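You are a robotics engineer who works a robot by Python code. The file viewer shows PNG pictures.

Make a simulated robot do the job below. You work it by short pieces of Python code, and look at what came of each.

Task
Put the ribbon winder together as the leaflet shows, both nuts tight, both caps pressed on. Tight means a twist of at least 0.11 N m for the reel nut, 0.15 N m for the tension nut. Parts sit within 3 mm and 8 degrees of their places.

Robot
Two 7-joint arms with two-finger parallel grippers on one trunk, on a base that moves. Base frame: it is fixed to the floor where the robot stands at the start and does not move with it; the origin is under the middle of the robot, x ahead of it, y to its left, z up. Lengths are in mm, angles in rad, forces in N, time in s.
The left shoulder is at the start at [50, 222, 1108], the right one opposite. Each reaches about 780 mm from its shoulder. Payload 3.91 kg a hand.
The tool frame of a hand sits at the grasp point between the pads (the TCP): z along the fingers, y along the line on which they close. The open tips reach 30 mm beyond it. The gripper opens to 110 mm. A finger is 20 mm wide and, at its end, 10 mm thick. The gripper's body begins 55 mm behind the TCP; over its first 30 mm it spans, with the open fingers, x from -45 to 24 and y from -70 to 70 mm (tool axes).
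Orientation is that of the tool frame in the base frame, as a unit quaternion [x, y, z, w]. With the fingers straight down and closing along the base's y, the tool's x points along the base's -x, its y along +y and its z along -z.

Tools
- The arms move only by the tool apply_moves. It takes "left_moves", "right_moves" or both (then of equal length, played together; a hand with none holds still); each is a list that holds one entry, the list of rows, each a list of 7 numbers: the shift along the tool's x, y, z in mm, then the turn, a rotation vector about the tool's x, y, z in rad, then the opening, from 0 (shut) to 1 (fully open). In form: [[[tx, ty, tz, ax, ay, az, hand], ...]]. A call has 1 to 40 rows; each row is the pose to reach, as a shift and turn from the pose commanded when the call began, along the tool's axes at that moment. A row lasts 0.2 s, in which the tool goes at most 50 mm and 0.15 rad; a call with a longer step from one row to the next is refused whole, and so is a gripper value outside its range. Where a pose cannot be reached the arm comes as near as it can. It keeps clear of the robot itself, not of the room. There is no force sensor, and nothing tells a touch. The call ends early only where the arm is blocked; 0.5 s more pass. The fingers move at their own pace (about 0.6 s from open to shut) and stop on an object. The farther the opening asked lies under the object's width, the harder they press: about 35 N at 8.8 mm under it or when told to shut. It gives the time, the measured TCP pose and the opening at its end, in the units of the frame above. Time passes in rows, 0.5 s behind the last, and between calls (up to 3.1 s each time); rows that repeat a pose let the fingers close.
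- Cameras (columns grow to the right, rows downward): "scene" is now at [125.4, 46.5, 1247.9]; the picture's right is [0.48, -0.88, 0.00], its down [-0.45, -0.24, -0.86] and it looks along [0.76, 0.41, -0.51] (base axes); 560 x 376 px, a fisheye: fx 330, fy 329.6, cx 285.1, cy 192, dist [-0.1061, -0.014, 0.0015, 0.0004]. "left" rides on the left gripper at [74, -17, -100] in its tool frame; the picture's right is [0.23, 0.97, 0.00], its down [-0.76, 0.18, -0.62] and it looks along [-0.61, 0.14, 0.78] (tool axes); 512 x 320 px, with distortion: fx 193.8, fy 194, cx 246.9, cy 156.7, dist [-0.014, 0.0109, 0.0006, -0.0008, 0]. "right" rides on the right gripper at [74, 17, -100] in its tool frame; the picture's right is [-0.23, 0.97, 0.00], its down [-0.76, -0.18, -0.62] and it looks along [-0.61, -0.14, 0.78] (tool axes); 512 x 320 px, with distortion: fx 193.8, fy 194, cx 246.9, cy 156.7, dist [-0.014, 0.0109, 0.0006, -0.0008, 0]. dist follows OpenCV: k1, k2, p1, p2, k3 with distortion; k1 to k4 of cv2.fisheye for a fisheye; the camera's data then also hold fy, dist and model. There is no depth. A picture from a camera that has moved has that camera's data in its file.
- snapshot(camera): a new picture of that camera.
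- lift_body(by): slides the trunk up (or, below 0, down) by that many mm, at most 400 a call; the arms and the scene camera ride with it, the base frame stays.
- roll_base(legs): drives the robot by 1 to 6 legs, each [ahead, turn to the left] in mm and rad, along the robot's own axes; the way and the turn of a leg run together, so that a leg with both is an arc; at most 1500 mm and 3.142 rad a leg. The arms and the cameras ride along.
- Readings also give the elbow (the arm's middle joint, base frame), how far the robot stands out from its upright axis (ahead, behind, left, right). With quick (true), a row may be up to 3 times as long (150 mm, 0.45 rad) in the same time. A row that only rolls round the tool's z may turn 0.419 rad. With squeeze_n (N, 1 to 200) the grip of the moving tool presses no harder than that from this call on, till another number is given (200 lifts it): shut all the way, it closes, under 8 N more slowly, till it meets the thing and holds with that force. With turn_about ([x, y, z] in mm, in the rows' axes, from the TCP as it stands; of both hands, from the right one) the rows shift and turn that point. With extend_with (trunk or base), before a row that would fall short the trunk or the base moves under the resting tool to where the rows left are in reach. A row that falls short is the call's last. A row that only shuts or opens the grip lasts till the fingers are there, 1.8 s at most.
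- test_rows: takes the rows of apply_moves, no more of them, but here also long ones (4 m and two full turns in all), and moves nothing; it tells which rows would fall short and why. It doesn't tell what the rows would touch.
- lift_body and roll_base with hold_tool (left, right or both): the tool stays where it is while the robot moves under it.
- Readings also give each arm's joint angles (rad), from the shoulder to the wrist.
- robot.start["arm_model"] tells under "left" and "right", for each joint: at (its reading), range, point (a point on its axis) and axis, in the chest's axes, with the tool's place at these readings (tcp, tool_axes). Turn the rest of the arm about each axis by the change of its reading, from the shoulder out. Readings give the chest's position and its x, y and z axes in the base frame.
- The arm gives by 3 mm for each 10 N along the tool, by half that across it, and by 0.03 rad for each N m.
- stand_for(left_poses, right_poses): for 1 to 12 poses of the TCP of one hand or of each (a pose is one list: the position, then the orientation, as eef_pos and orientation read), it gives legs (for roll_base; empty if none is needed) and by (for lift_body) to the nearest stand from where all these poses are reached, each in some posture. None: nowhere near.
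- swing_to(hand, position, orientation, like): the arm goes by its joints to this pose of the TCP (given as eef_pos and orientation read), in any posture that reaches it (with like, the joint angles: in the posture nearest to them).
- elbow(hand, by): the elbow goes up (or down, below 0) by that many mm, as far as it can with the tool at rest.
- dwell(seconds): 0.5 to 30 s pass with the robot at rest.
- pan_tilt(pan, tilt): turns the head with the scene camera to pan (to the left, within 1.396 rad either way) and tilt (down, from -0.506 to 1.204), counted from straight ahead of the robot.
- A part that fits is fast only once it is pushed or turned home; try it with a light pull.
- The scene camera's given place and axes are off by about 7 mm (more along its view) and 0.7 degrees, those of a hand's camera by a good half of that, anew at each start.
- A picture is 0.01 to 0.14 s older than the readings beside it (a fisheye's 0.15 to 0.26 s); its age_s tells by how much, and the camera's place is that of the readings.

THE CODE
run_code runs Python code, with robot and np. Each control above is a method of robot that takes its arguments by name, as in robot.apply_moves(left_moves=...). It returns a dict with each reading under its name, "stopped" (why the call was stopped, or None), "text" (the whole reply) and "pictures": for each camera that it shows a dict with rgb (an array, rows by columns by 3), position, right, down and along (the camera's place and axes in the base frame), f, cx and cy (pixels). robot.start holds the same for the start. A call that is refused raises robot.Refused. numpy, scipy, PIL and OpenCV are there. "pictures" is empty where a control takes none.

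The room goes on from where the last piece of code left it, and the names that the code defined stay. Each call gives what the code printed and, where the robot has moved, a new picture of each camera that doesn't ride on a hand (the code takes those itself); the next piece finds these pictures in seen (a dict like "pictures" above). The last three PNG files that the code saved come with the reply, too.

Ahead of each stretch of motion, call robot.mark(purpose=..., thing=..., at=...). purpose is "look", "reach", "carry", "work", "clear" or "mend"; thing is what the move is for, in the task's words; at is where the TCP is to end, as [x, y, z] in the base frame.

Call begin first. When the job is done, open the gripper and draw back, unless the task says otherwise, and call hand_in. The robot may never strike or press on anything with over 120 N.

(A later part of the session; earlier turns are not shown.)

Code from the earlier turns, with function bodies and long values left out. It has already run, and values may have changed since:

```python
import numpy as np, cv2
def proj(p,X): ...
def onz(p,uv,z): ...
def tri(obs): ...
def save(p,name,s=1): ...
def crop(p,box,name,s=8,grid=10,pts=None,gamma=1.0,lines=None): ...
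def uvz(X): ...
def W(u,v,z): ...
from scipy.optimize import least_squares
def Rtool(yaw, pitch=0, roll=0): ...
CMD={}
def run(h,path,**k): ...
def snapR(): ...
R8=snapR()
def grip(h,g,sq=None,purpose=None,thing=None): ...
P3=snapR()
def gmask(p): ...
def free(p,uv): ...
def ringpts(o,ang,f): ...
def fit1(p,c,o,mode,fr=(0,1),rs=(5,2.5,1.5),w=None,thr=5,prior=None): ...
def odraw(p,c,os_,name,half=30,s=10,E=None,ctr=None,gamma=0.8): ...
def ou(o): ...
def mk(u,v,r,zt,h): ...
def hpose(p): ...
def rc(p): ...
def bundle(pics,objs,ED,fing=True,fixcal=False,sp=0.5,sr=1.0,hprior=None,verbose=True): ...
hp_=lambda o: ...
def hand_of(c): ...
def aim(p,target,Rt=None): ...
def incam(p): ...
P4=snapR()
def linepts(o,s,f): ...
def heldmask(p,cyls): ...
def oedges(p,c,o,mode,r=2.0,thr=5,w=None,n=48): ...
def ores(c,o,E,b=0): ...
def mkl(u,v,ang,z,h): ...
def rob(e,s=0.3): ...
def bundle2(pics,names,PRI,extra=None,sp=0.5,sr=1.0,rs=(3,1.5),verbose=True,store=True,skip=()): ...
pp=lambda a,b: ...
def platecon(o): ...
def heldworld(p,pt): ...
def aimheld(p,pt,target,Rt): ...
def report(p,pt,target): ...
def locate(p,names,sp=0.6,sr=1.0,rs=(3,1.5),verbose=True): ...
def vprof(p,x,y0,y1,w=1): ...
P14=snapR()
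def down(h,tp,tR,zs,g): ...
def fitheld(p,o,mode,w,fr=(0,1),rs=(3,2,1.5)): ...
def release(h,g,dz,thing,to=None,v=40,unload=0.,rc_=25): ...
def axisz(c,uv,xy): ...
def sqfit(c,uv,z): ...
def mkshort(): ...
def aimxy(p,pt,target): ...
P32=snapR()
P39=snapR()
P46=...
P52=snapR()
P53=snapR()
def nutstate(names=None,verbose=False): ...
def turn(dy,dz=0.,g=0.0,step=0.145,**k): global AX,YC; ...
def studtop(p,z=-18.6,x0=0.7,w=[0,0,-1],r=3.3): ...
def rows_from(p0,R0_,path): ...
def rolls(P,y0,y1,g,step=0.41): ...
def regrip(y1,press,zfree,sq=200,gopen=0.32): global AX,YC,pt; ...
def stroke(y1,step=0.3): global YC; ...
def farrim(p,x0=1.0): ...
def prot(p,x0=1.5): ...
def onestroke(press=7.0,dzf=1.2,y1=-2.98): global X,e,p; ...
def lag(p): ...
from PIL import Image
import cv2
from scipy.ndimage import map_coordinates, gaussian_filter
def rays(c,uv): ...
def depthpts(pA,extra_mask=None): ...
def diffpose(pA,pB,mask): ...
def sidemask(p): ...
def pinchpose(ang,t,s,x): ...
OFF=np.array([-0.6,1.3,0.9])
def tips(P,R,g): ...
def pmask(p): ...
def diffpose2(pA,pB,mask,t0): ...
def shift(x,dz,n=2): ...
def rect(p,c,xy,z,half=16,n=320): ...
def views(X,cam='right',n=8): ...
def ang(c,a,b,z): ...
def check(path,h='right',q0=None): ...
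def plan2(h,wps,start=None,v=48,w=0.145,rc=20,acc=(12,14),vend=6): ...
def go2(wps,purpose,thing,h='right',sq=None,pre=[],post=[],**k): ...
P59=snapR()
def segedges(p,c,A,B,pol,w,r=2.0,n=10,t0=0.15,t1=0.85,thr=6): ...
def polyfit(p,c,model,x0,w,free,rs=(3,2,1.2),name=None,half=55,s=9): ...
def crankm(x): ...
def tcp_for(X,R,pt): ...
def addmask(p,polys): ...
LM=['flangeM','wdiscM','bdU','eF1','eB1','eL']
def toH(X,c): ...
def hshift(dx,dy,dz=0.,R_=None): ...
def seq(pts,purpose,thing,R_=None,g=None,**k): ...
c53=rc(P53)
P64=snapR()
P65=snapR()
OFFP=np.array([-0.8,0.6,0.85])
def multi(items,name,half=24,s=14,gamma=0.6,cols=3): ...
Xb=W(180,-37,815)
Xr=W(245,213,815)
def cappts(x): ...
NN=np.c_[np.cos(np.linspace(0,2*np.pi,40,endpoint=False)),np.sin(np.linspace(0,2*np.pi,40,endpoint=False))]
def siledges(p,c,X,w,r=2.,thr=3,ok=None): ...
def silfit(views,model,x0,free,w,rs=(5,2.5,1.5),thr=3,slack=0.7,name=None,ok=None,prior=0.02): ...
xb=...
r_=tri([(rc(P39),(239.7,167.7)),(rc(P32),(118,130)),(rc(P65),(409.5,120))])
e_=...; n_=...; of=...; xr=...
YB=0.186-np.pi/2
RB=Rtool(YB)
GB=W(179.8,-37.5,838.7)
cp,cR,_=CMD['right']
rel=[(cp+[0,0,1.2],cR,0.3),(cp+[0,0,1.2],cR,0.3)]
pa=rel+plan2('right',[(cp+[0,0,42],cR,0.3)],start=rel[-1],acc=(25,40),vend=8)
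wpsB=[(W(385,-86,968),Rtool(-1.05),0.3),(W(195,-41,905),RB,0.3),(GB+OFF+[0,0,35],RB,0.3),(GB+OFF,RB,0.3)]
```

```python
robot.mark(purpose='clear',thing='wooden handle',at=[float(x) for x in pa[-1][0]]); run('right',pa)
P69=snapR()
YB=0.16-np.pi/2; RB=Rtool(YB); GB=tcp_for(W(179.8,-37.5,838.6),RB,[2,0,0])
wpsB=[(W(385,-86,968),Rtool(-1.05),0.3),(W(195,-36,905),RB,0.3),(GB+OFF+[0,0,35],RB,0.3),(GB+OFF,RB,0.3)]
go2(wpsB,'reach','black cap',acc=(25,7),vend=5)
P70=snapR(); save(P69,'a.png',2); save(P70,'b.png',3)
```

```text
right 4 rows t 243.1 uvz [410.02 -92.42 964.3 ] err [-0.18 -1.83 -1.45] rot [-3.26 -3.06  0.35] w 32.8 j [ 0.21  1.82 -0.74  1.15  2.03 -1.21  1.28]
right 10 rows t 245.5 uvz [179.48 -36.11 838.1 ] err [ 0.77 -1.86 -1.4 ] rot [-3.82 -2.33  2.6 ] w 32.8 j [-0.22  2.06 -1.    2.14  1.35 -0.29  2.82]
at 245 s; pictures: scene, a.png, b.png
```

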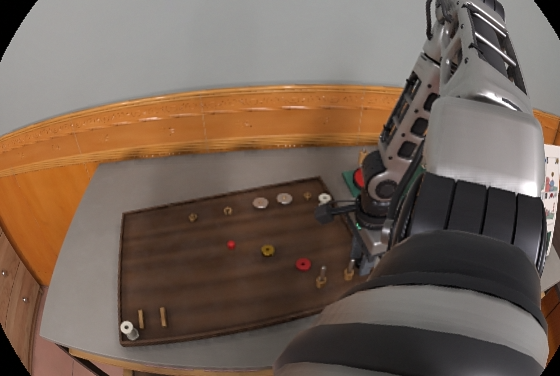

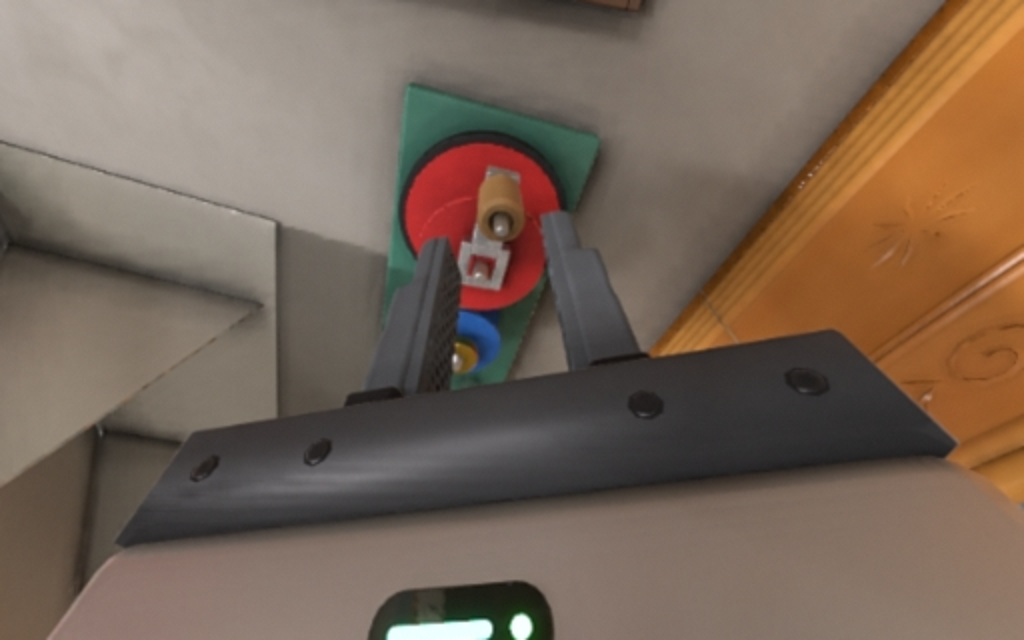

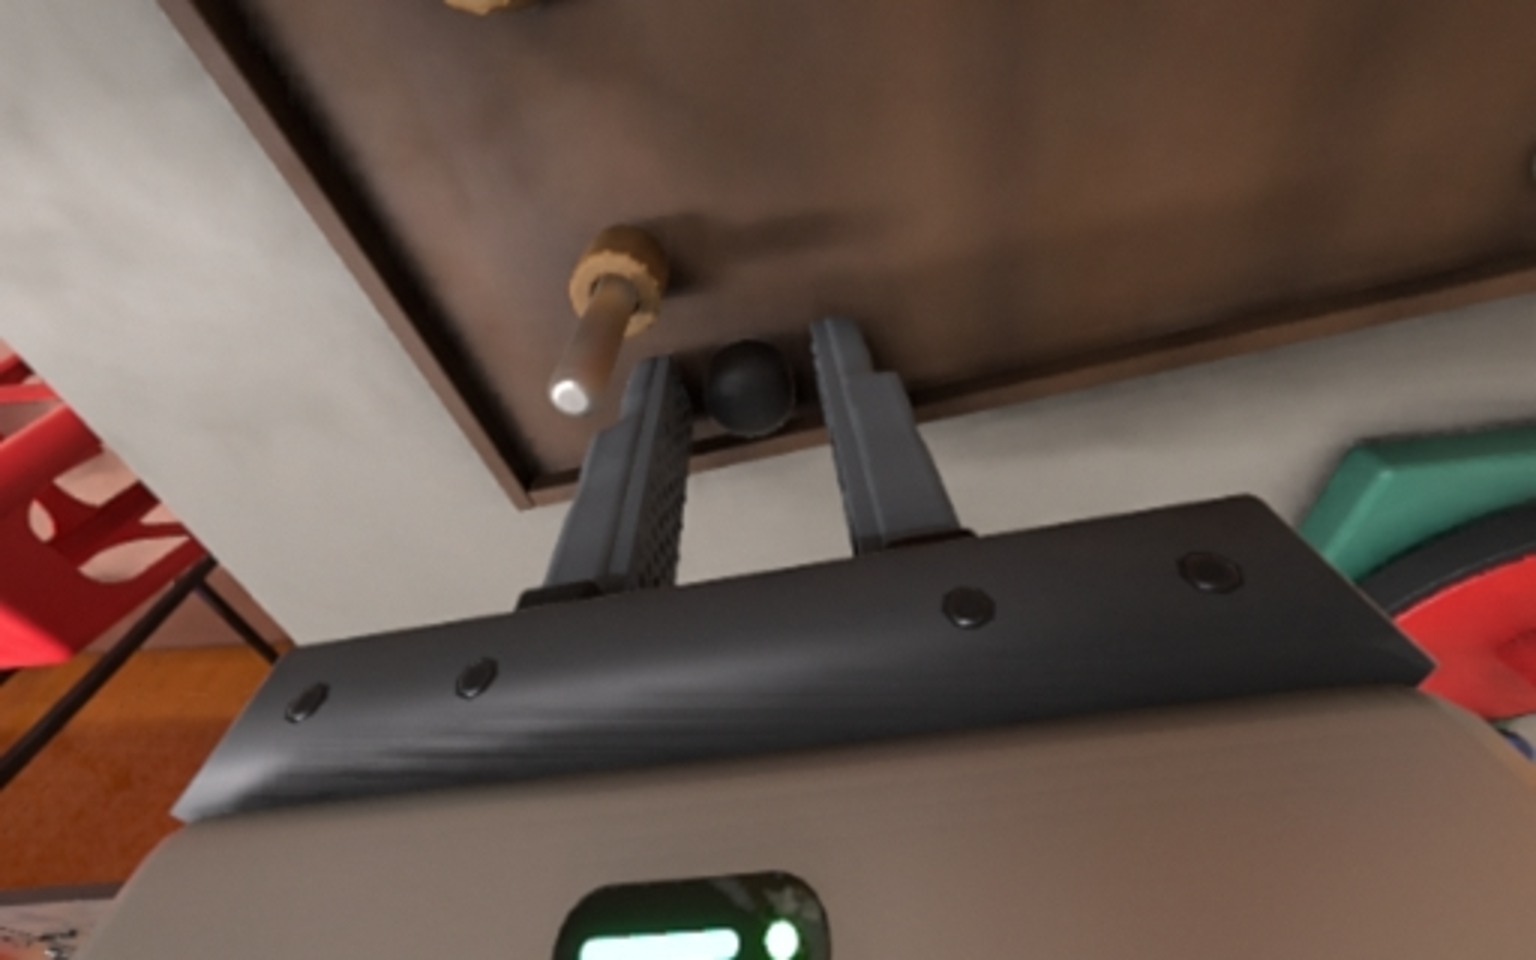

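```python
grip('right',0.0,200,'reach','black cap')
P71=snapR()
POST=W(415.6,-134.3,0); ptb=np.array([2.0,0,-31.3]); RBP=Rtool(-1.41)
Pb=tcp_for(POST+[0,0,899],RBP,ptb)+OFFP
cp=CMD['right'][0]
wps=[(cp+[0,0,45],RB,0),(W(345,-118,945),RBP,0),(Pb+[0,0,12],RBP,0),(Pb,RBP,0)]
path=plan2('right',wps,acc=(14,8),vend=5,rc=20); Q=check(path)
for x in path: print(uvz(x[0]))
crop(P71,(215,95,285,160),'a.png',s=14,gamma=0.6)
```

```text
right 1 rows t 246.0 uvz [179.61 -36.05 838.3 ] err [ 0.87 -1.76 -1.2 ] rot [-3.82 -2.33  2.6 ] w 20.6 j [-0.22  2.06 -1.    2.14  1.34 -0.29  2.82]
11 rows; every row is in reach | clear [122.  72.  69.  41.] | j7 1.55 2.75 | end [ 0.27  1.74 -0.88  1.    2.07 -1.18  1.55] | ik err 0.0
[179.28 -34.11 850.5 ]
[180.45 -34.7  874.05]
[204.78 -47.01 893.81]
[243.02 -66.37 907.77]
[281.26 -85.73 921.73]
[ 318.23 -104.45  935.23]
[ 350.75 -118.42  943.97]
[ 379.35 -124.67  944.09]
[ 401.44 -128.95  943.5 ]
[ 414.52 -131.49  938.99]
[ 414.69 -131.52  931.15]
at 246 s; pictures: scene, a.png
```

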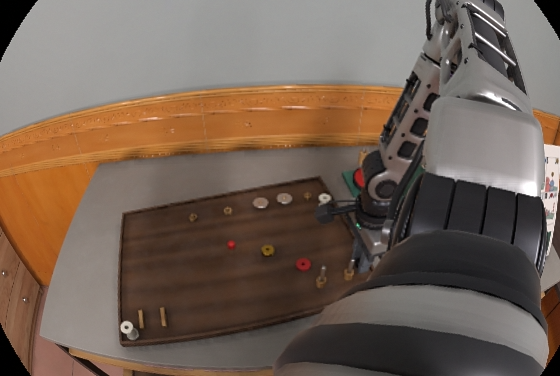

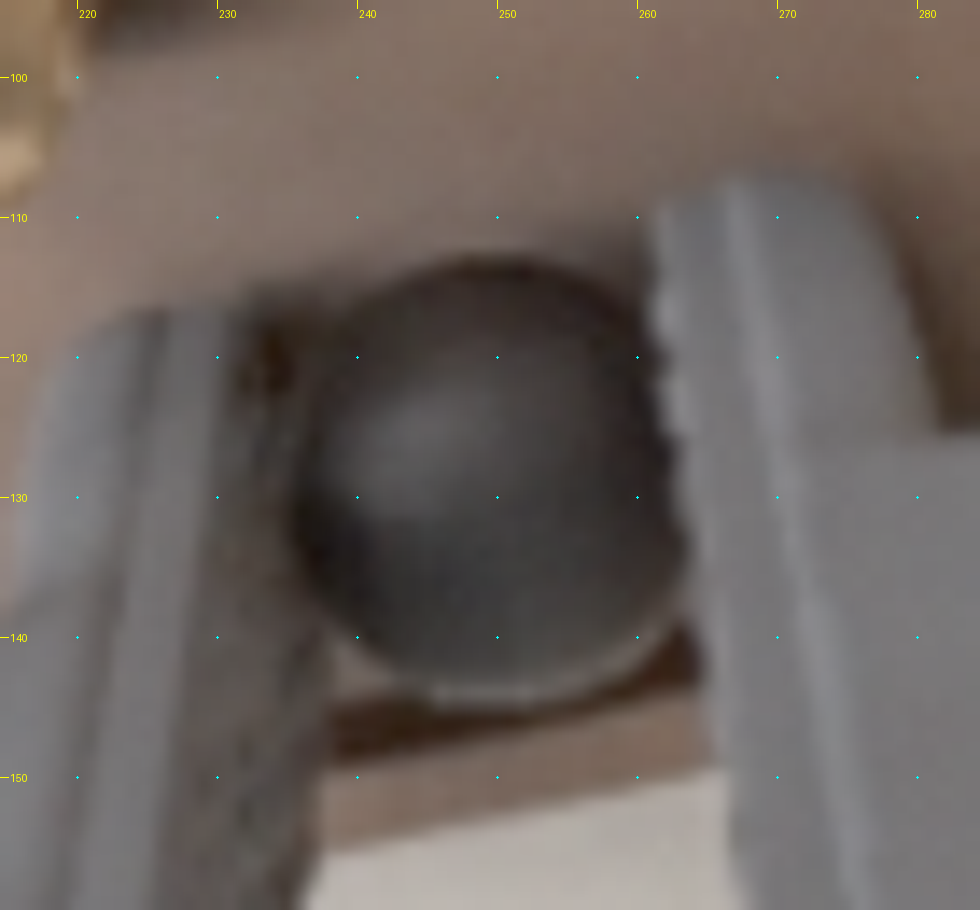

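```python
wps=[(cp+[0,0,45],RB,0),(W(350,-130,942),RBP,0),(Pb+[0,0,10],RBP,0),(Pb,RBP,0)]
go2(wps,'carry','black cap',acc=(14,8),vend=5,rc=20)
P72=snapR(); BM=[np.array([2,0,12,-18,13.])]; save(P72,'b.png',3)
ci=incam(P72)
xh,n_,e_,_=silfit([(P72,ci)],cappts,[2,0,11,-31.3,9.3,4],[0,1,4],[1,0,0],slack=0,rs=(3,1.5),name='a.png',ok=lambda s,n:abs(n[1])>0.6); print(xh,n_,e_)
heldmask(P72,BM+[np.array([-40,0,12,0,45.])])
c=locate(P72,LM); hp,hR=hand_of(c); print(uvz(hp),'cmd-act',CMD['right'][0]-hp,'post in hand',toH(POST+[0,0,892],c),(hR*RBP.inv()).as_rotvec()*1000)
```

```text
right 11 rows t 248.6 uvz [ 413.32 -134.75  930.9 ] err [-0.39 -3.49 -0.25] rot [-3.82 -2.33 -0.96] w 20.6 j [ 0.24  1.75 -0.87  1.01  2.09 -1.16  1.54]
[  2.98  -0.21  11.   -31.3    6.69   4.  ] [22] 0.21
located [ 1.05  0.99 -0.43  0.47 -0.27 -0.07] [('wdiscM', 38, 0.05), ('eF1', 57, -0.13), ('eB1', 51, -0.25), ('eL', 57, 0.04)]
[ 414.8  -133.13  930.12] cmd-act [-0.58  1.51  1.03] post in hand [  1.16   0.55 -38.12] [-2.15 -2.52  1.18]
at 249 s; pictures: scene, b.png, a.png
```

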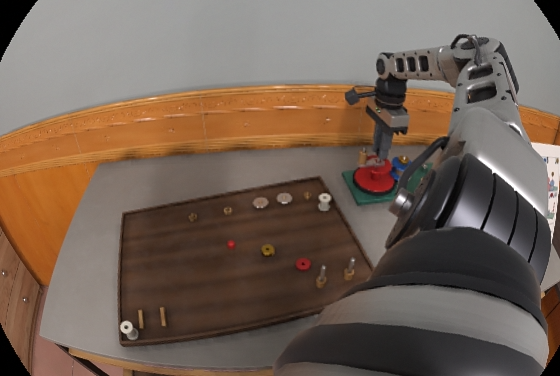

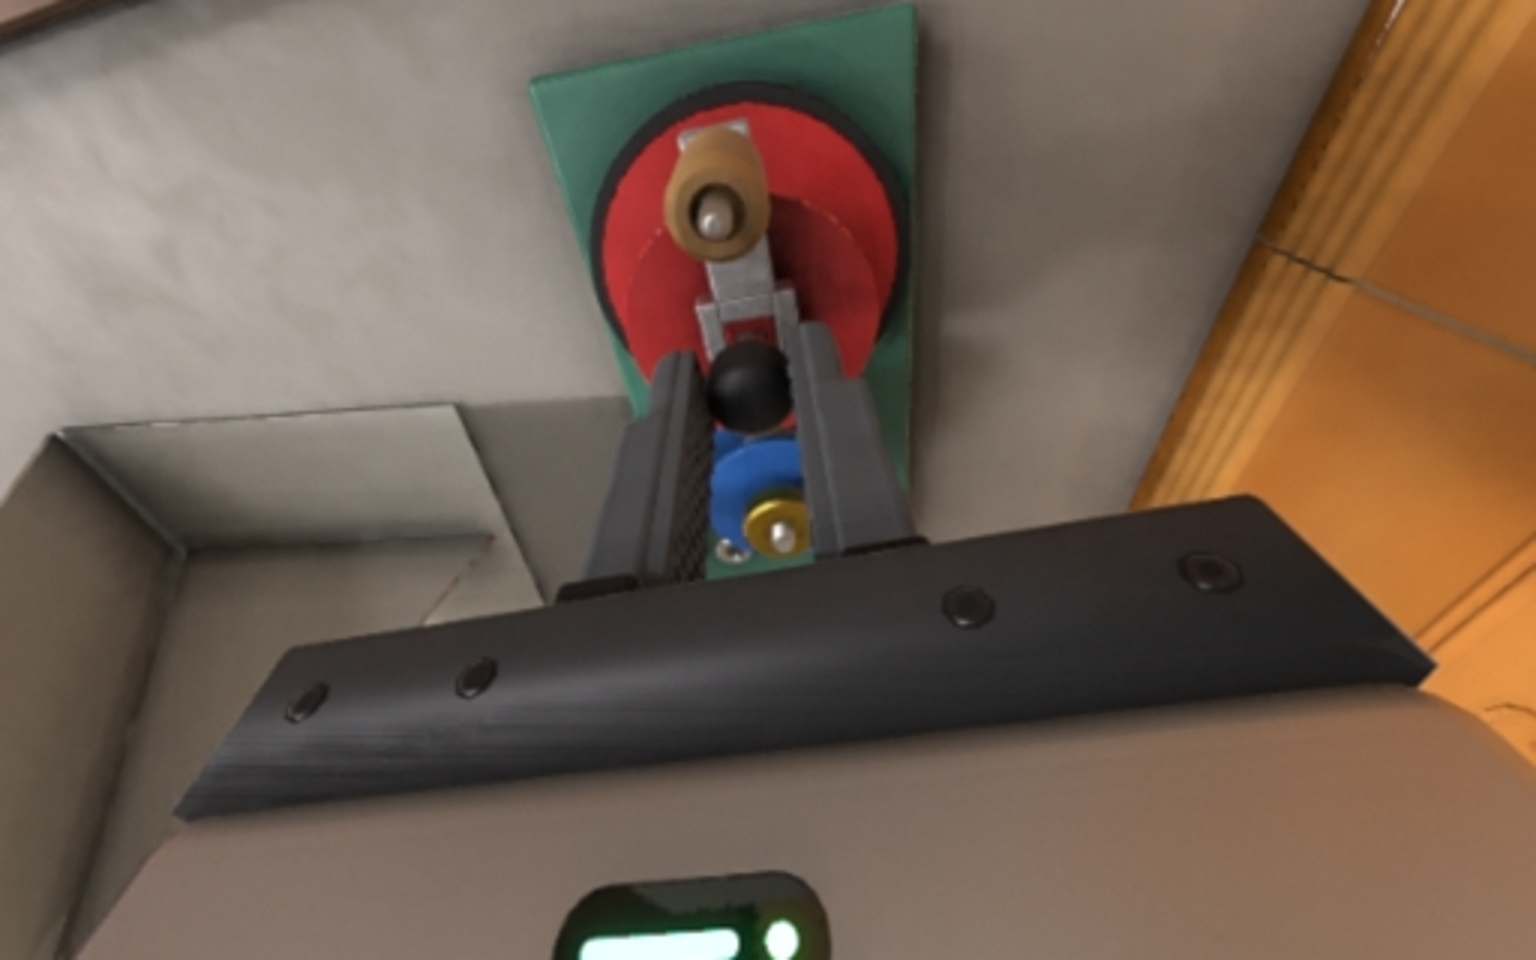

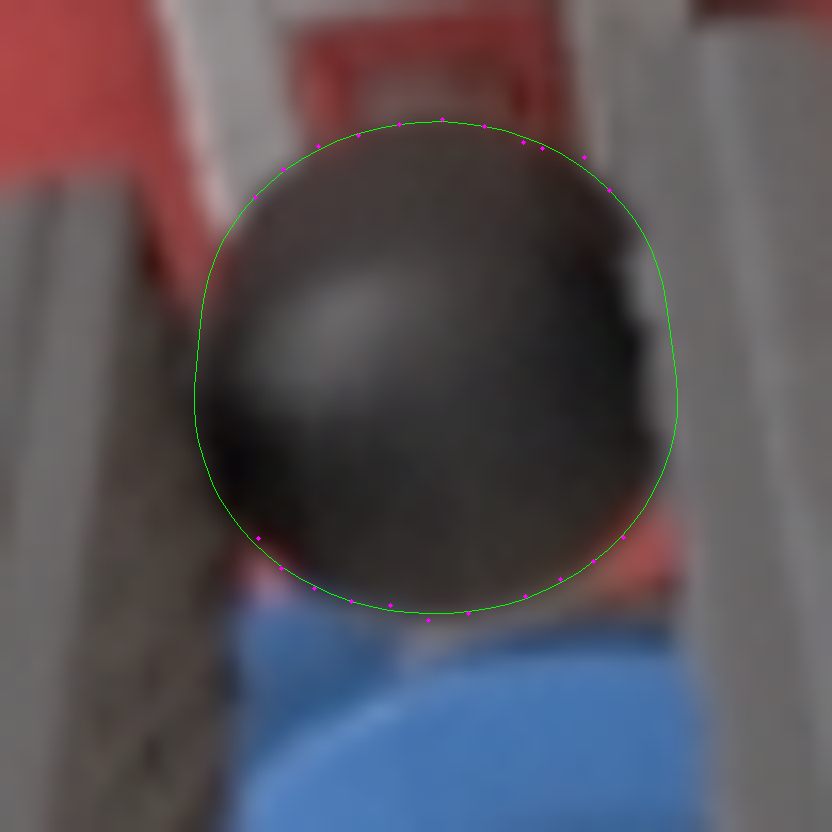

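```python
b=CMD['right'][0]+hshift(-1.65,0.4)
seq([b-[0,0,2],b-[0,0,7],b-[0,0,12]],'carry','black cap')
def capstate(p,x0,w,tgt,masks,names,ok=lambda s,n:abs(n[1])>0.6,free=[0,1]):
    x,n_,e_,_=silfit([(p,incam(p))],cappts,x0,free,w,slack=0,rs=(2.5,1.5),name='a.png',ok=ok); heldmask(p,masks)
    c=locate(p,names); hp,hR=hand_of(c); print('cap',x,n_,e_); print('hand',uvz(hp),'cmd-act',p['cmd'][0]-hp,'target in hand',toH(tgt,c),'rot',(hR*p['cmd'][1].inv()).as_rotvec()*1000,'cap bottom z %.2f'%(hp[2]+x0[3]))
    return hp
P73=snapR(); BMM=BM+[np.array([-40,0,12,10,45.])]
hp=capstate(P73,xh,[1,0,0],POST+[0,0,892],BMM,LM)
```

```text
right 3 rows t 249.5 uvz [ 414.66 -131.29  923.6 ] err [ 0.27 -1.44  4.45] rot [ 1.9  -8.27  1.8 ] w 20.6 j [ 0.24  1.74 -0.87  1.    2.08 -1.15  1.55]
located [ 0.15  0.14 -0.08  0.26 -0.02 -0.27] [('wdiscM', 34, -0.03), ('eF1', 56, -0.12), ('eB1', 50, -0.05), ('eL', 60, 0.04)]
cap [  3.15  -0.2   11.   -31.3    6.69   4.  ] [20] 0.38
hand [ 414.89 -130.51  923.58] cmd-act [-0.27  0.64 -4.43] target in hand [  3.79  -0.17 -31.59] rot [ 1.89 -8.26  1.3 ] cap bottom z 892.28
at 250 s; pictures: scene, a.png
```

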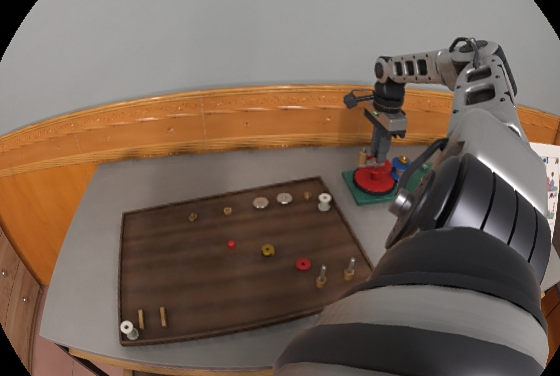

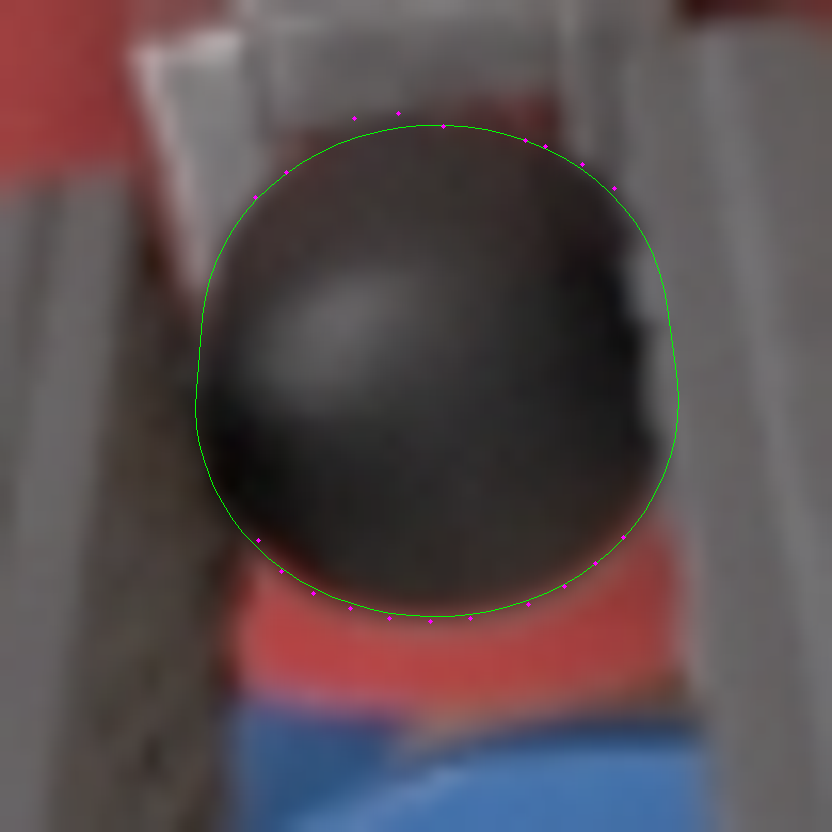

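```python
b=CMD['right'][0]+hshift(0.7,0.0)
seq([CMD['right'][0]+[0,0,4.8],b+[0,0,4.8]],'mend','black cap')
P74=snapR(); hp=capstate(P74,xh,[1,0,0],POST+[0,0,892],BMM,LM)
```

```text
right 2 rows t 250.2 uvz [ 415.65 -131.48  923.8 ] err [ 0.97 -0.71 -0.15] rot [-0.43 -4.45  1.8 ] w 20.6 j [ 0.24  1.74 -0.87  1.    2.08 -1.15  1.55]
located [ 0.05 -0.21 -0.56  0.06  0.03  0.29] [('wdiscM', 38, -0.04), ('eF1', 55, -0.15), ('eB1', 56, -0.25), ('eL', 60, -0.05)]
cap [  3.24  -0.16  11.   -31.3    6.69   4.  ] [20] 0.29
hand [ 415.34 -131.48  923.12] cmd-act [-0.67  0.8   0.83] target in hand [  2.78  -0.27 -31.12] rot [-0.28 -2.73  1.02] cap bottom z 891.82
at 250 s; pictures: scene, a.png
```

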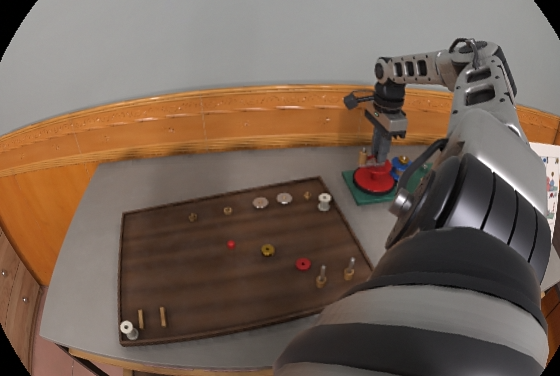

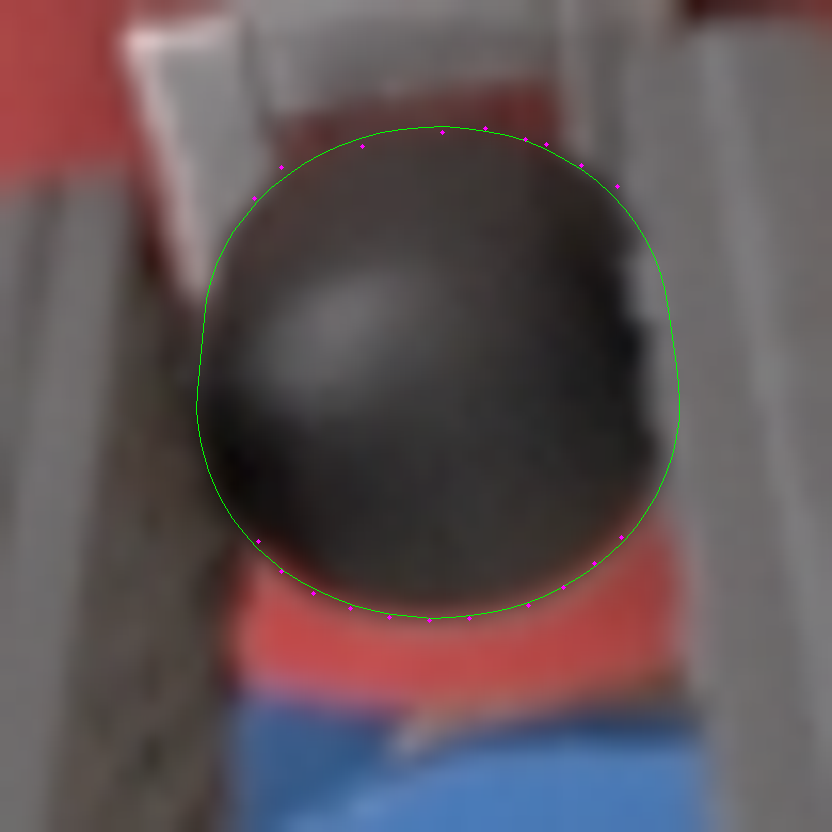

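```python
b=CMD['right'][0].copy()
seq([b-[0,0,2.5],b-[0,0,6]],'work','black cap')
P75=snapR(); hp=capstate(P75,xh,[1,0,0],POST+[0,0,892],BMM,LM)
```

```text
right 2 rows t 250.8 uvz [ 413.93 -130.97  917.  ] err [-0.83 -0.71 -0.95] rot [-0.43 -4.45  1.8 ] w 20.6 j [ 0.24  1.72 -0.87  1.    2.07 -1.15  1.55]
located [ 0.59 -0.83 -0.28 -0.13 -0.05  0.37] [('wdiscM', 36, -0.01), ('eF1', 51, -0.08), ('eB1', 47, -0.19), ('eL', 60, -0.04)]
cap [  2.93  -0.11  11.   -31.3    6.69   4.  ] [22] 0.36
hand [ 415.15 -131.83  916.91] cmd-act [-0.59  1.2   1.04] target in hand [  2.43  -0.02 -24.92] rot [-1.57 -3.73  1.45] cap bottom z 885.61
at 251 s; pictures: scene, a.png
```

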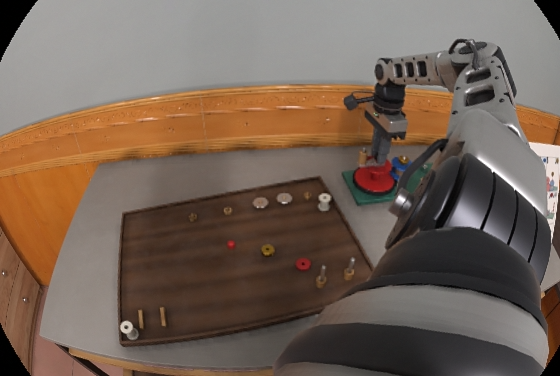

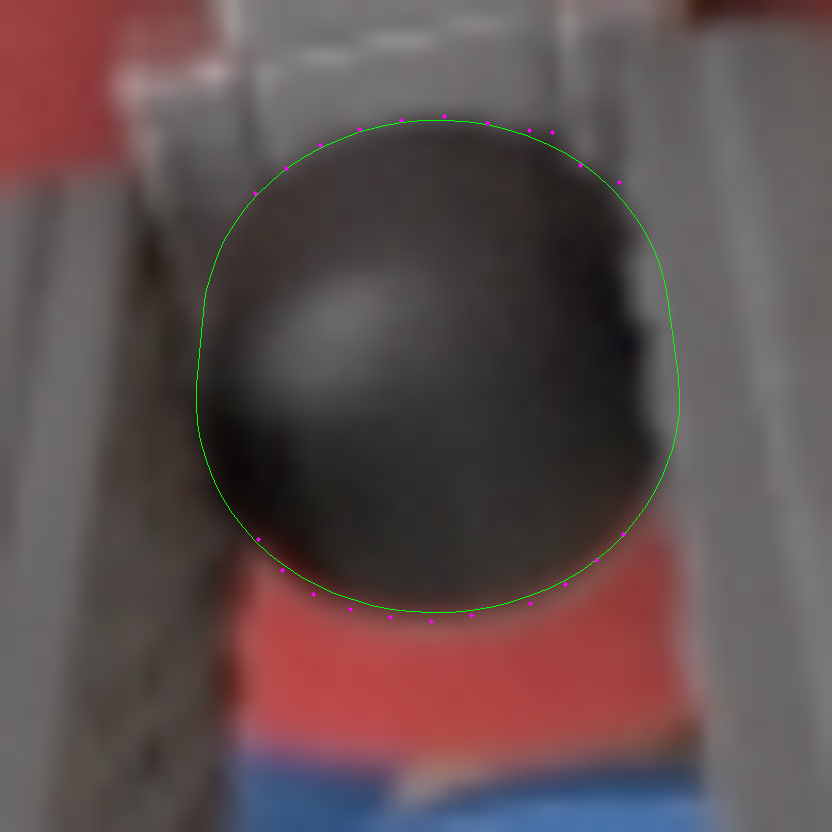

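```python
b=CMD['right'][0].copy()
seq([b-[0,0,3],b-[0,0,7]],'work','black cap')
P76=snapR(); hp=capstate(P76,xh,[1,0,0],POST+[0,0,892],BMM,LM)
```

```text
right 2 rows t 251.5 uvz [ 415.58 -132.4   915.5 ] err [ 1.17 -1.61  4.55] rot [ 1.27 -5.51  1.8 ] w 20.6 j [ 0.24  1.72 -0.87  0.99  2.07 -1.14  1.54]
located [ 0.39  0.5  -0.28  0.32 -0.06  0.11] [('wdiscM', 34, 0.04), ('eF1', 52, -0.14), ('eB1', 45, -0.15), ('eL', 60, 0.1)]
cap [  2.97  -0.11  11.   -31.3    6.69   4.  ] [21] 0.32
hand [ 415.28 -132.02  914.62] cmd-act [-0.77  1.33 -3.67] target in hand [  2.24  -0.17 -22.62] rot [-0.26 -6.06  1.03] cap bottom z 883.32
at 252 s; pictures: scene, a.png
```

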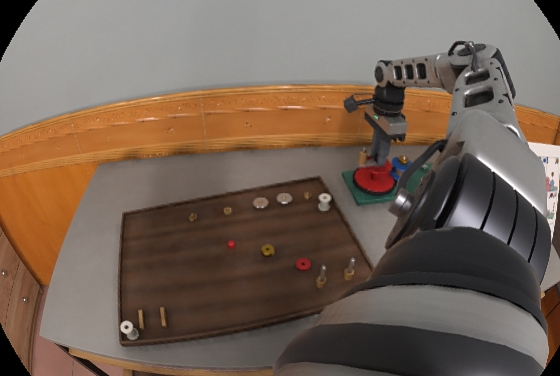

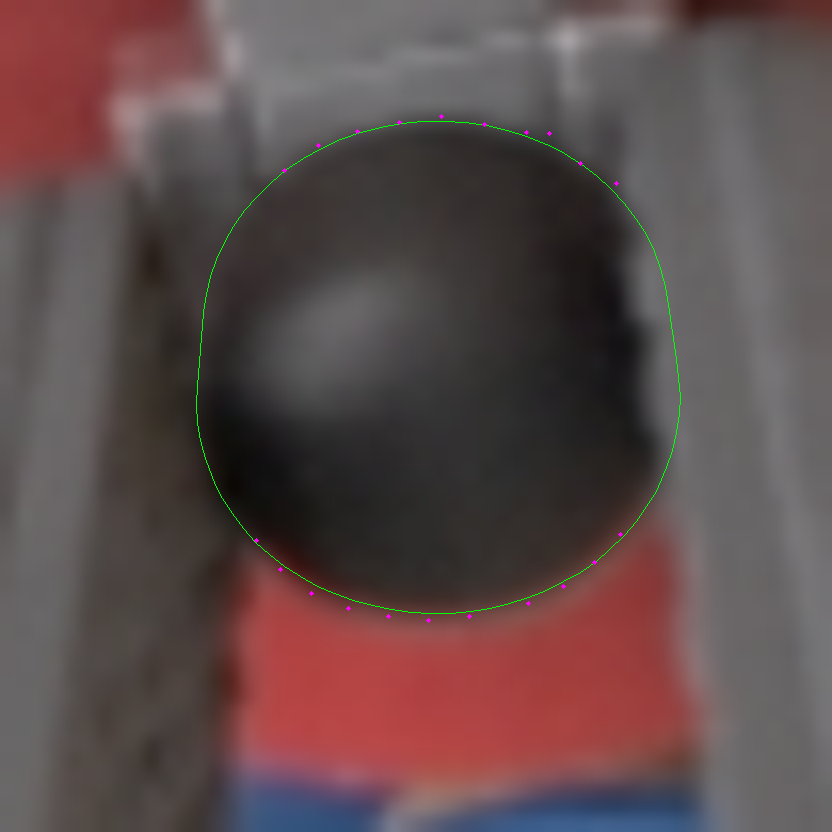

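```python
b=CMD['right'][0].copy()
seq([b-[0,0,3],b-[0,0,6]],'work','black cap')
P77=snapR(); hp=capstate(P77,xh,[1,0,0],POST+[0,0,892],BMM,LM)
def gmaskp(p):
    m=np.ones(p['rgb'].shape[:2],np.uint8)
    cv2.fillPoly(m,[np.array([[0,320],[0,215],[90,208],[178,190],[195,135],[212,108],[285,100],[300,120],[316,172],[425,155],[512,130],[512,320]])],0)
    m[:3]=0; m[:,:3]=0; m[:,-3:]=0; return m>0
def hubshift(pA,pB,box=(222,40,275,110)):
    a=cv2.cvtColor(pA['rgb'],cv2.COLOR_RGB2GRAY).astype(np.float32); b_=cv2.cvtColor(pB['rgb'],cv2.COLOR_RGB2GRAY).astype(np.float32)
    x0,y0,x1,y1=box; M=np.eye(2,3,dtype=np.float32); M[:,2]=x0,y0
    cc,M=cv2.findTransformECC(a[y0:y1,x0:x1],b_,M,cv2.MOTION_TRANSLATION,(3,100,1e-6),None,1); return M[:,2]-[x0,y0],round(cc,3)
print('hub shift px',hubshift(P75,P76,(228,95,270,112)),hubshift(P76,P77,(228,95,270,112)),'cap shift',hubshift(P76,P77,(238,116,260,148)))
```

```text
right 2 rows t 252.2 uvz [ 415.58 -132.4   915.7 ] err [ 1.17 -1.61 10.75] rot [ 0.84 -9.96 -2.65] w 20.6 j [ 0.24  1.71 -0.87  0.98  2.07 -1.14  1.54]
located [ 0.36  0.5  -0.23  0.31 -0.03  0.46] [('wdiscM', 36, 0.04), ('eF1', 52, -0.15), ('eB1', 45, -0.1), ('eL', 60, 0.11)]
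cap [  2.99  -0.12  11.   -31.3    6.69   4.  ] [21] 0.27
hand [ 415.23 -132.07  914.83] cmd-act [-0.74  1.39 -9.88] target in hand [  2.2   -0.16 -22.83] rot [ 0.4  -7.62 -0.44] cap bottom z 883.53
hub shift px (array([-0.18,  1.13]), 0.972) (array([-0.06, -0.15]), 0.994) cap shift (array([-0.03,  0.  ]), 0.998)
at 252 s; pictures: scene, a.png
```

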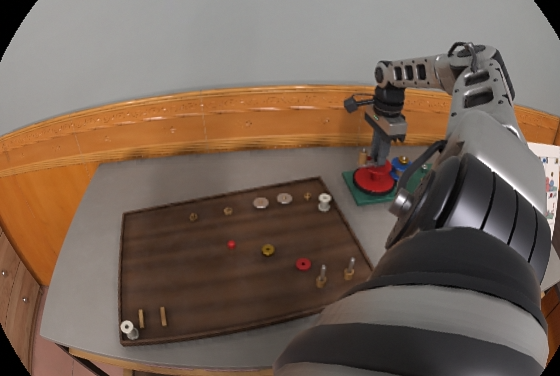

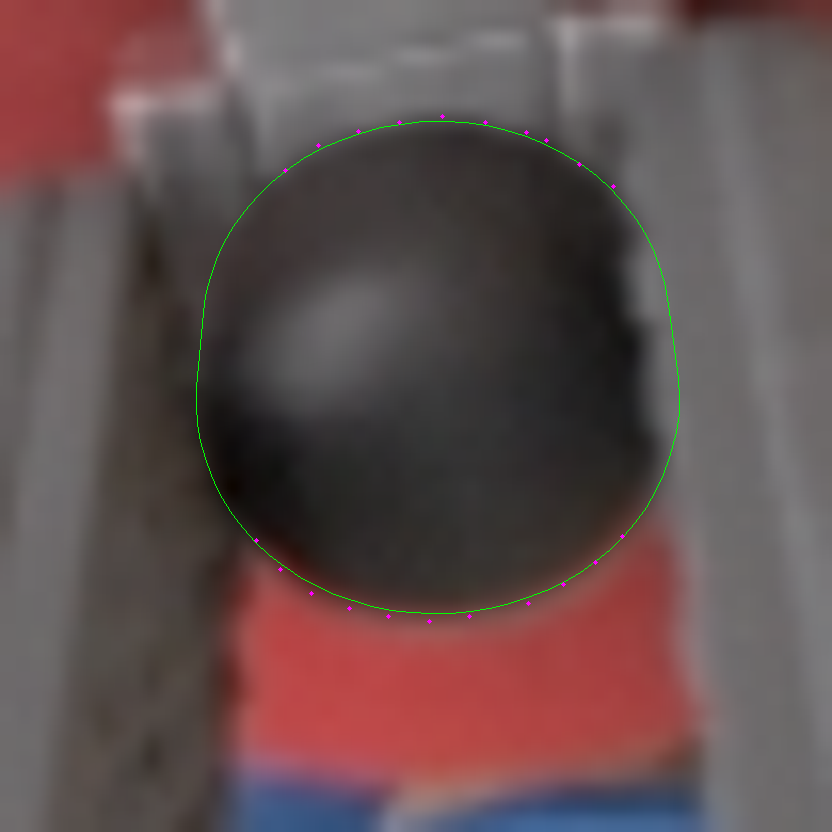

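```python
b=CMD['right'][0].copy()
seq([np.r_[b[:2],913],np.r_[b[:2],917.4]],'work','black cap')
P78=snapR(); hp=capstate(P78,xh,[1,0,0],POST+[0,0,892],BMM,LM)
print('hub shift px',hubshift(P77,P78,(228,95,270,112)),'cap shift',hubshift(P77,P78,(238,116,260,148)))
```

```text
right 2 rows t 253.0 uvz [ 414.37 -131.93  915.8 ] err [-0.13 -1.51 -1.6 ] rot [-2.12 -3.39 -0.96] w 20.6 j [ 0.24  1.72 -0.87  1.    2.07 -1.14  1.55]
located [ 0.89  0.44 -0.33  0.3  -0.19 -0.22] [('wdiscM', 37, 0.04), ('eF1', 51, -0.17), ('eB1', 50, -0.18), ('eL', 60, 0.02)]
cap [  2.95  -0.14  11.   -31.3    6.69   4.  ] [22] 0.31
hand [ 415.44 -132.22  915.45] cmd-act [-0.98  1.48  1.95] target in hand [  2.    -0.2  -23.46] rot [-2.58 -2.41  1.66] cap bottom z 884.15
hub shift px (array([ 0.04, -0.65]), 0.986) cap shift (array([ 0.02, -0.02]), 0.997)
at 253 s; pictures: scene, a.png
```

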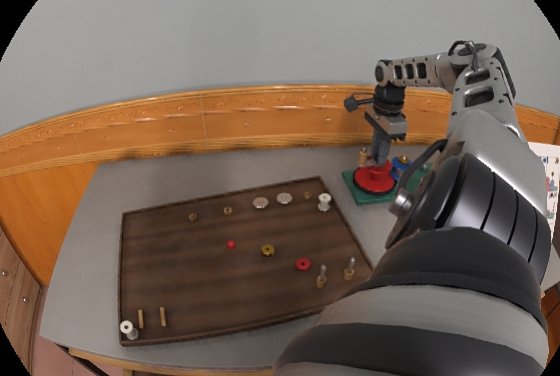

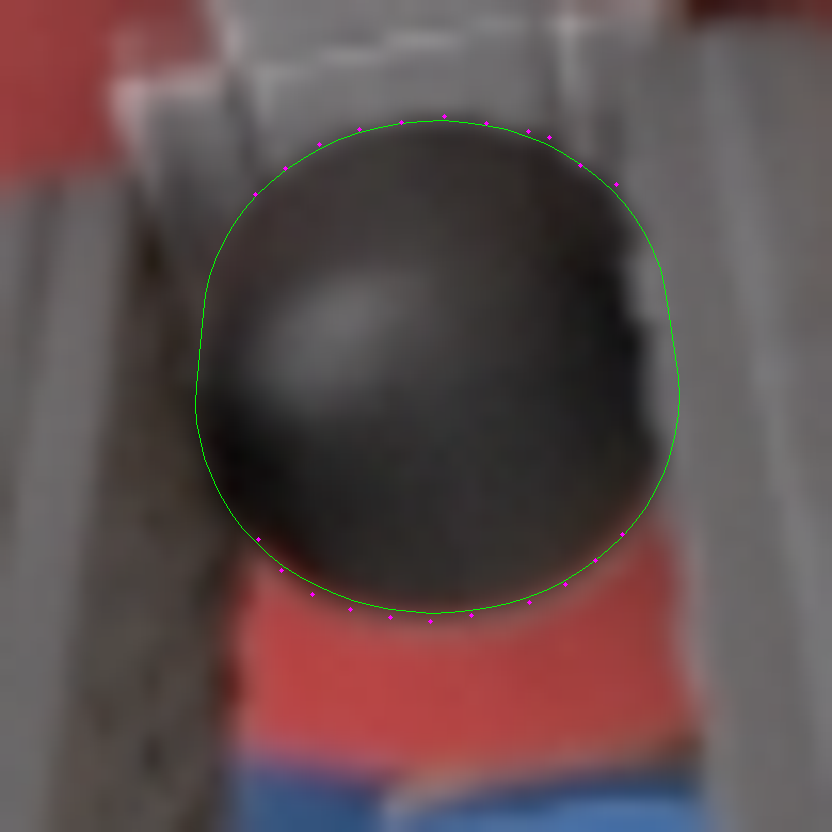

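```python
b=CMD['right'][0].copy()
seq([b+[0,0,1.5]],'work','black cap')
P79=snapR(); hp=capstate(P79,xh,[1,0,0],POST+[0,0,892],BMM,LM)
print('hub shift px',hubshift(P78,P79,(228,95,270,112)),'cap shift',hubshift(P78,P79,(238,116,260,148)))
```

```text
right 1 rows t 253.4 uvz [ 414.44 -132.06  915.8 ] err [-0.03 -1.61 -3.1 ] rot [ 0.63 -2.76  1.8 ] w 20.6 j [ 0.24  1.72 -0.87  1.    2.07 -1.14  1.55]
located [ 0.91  0.38 -0.41  0.17 -0.25 -0.43] [('wdiscM', 38, 0.09), ('eF1', 51, -0.11), ('eB1', 47, -0.13), ('eL', 60, -0.0)]
cap [  2.96  -0.13  11.   -31.3    6.69   4.  ] [22] 0.28
hand [ 415.45 -132.39  915.34] cmd-act [-1.03  1.64  3.56] target in hand [  1.86  -0.18 -23.34] rot [-1.43 -1.79  2.44] cap bottom z 884.04
hub shift px (array([ 0.03, -0.01]), 0.999) cap shift (array([ 0.02, -0.  ]), 0.998)
at 253 s; pictures: scene, a.png
```

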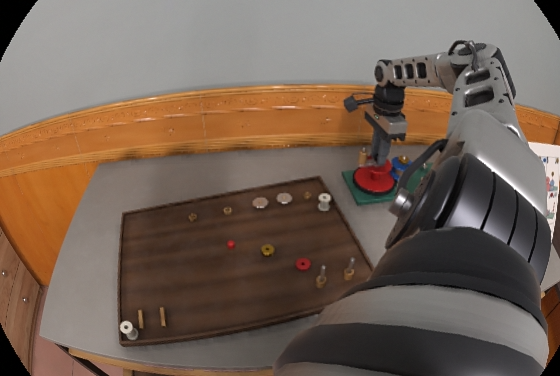

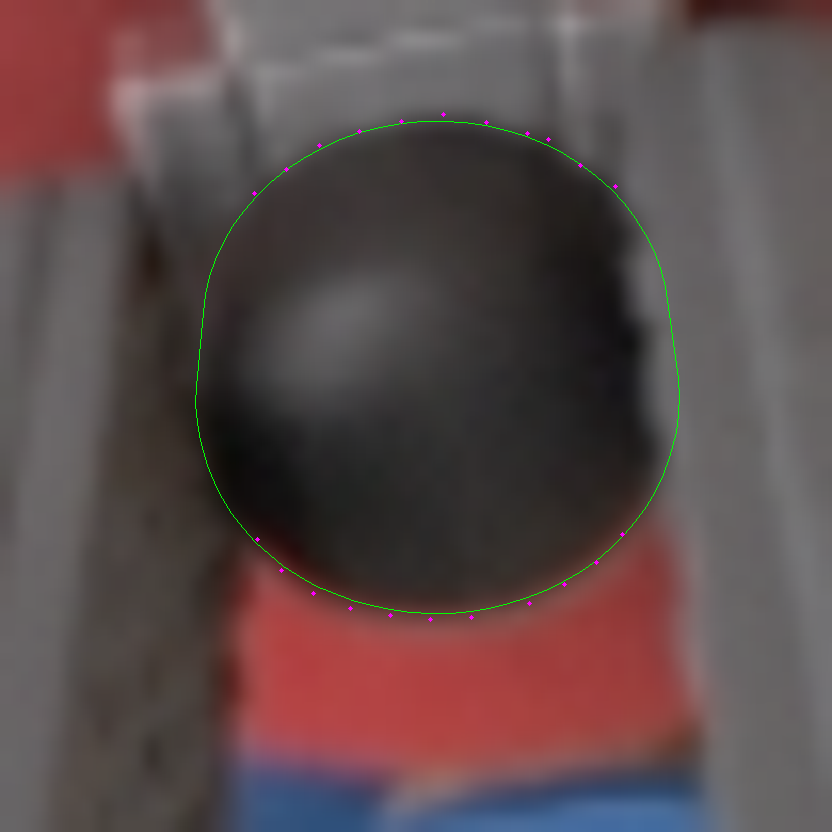

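```python
cp,cR,_=CMD['right']; s0=np.r_[cp[:2]+[0.3,-0.4],913.5]
rel=[(s0,cR,0.0),(s0+[0,0,1.5],cR,0.3),(s0+[0,0,2],cR,0.3)]
go2([(s0+[0,0,48],cR,0.3)],'clear','black cap',pre=rel,acc=(25,40),vend=8)
P80=snapR()
YR=-0.7; RR_=Rtool(YR); GR_=W(251.1,209.6,838.9)
wps=[(W(395,-100,966),Rtool(-1.33),0.28),(W(262,185,905),Rtool(YR-0.05),0.24),(GR_+OFF+[0,0,34],RR_,0.24),(GR_+OFF,RR_,0.24)]
Q=check(plan2('right',wps,acc=(25,8),vend=5))
go2(wps,'reach','red cap',acc=(25,8),vend=5)
P81=snapR(); save(P80,'a.png',3); save(P81,'b.png',3)
```

```text
right 5 rows t 254.9 uvz [ 415.37 -131.71  960.1 ] err [ 0.47 -0.61 -1.4 ] rot [-0.43 -4.45 -0.96] w 32.8 j [ 0.26  1.8  -0.85  1.03  2.09 -1.22  1.56]
13 rows; every row is in reach | clear [ 55.  65. 140. 107.] | j7 1.58 2.06 | end [ 0.48  1.07 -0.66  1.71  1.12 -1.51  2.03] | ik err 0.0
right 13 rows t 257.8 uvz [250.96 209.51 839.3 ] err [ 0.49 -1.43 -0.5 ] rot [ 1.96 -0.41 -3.83] w 26.9 j [ 0.38  1.01 -0.51  1.71  1.05 -1.58  1.99]
at 258 s; pictures: scene, a.png, b.png
```

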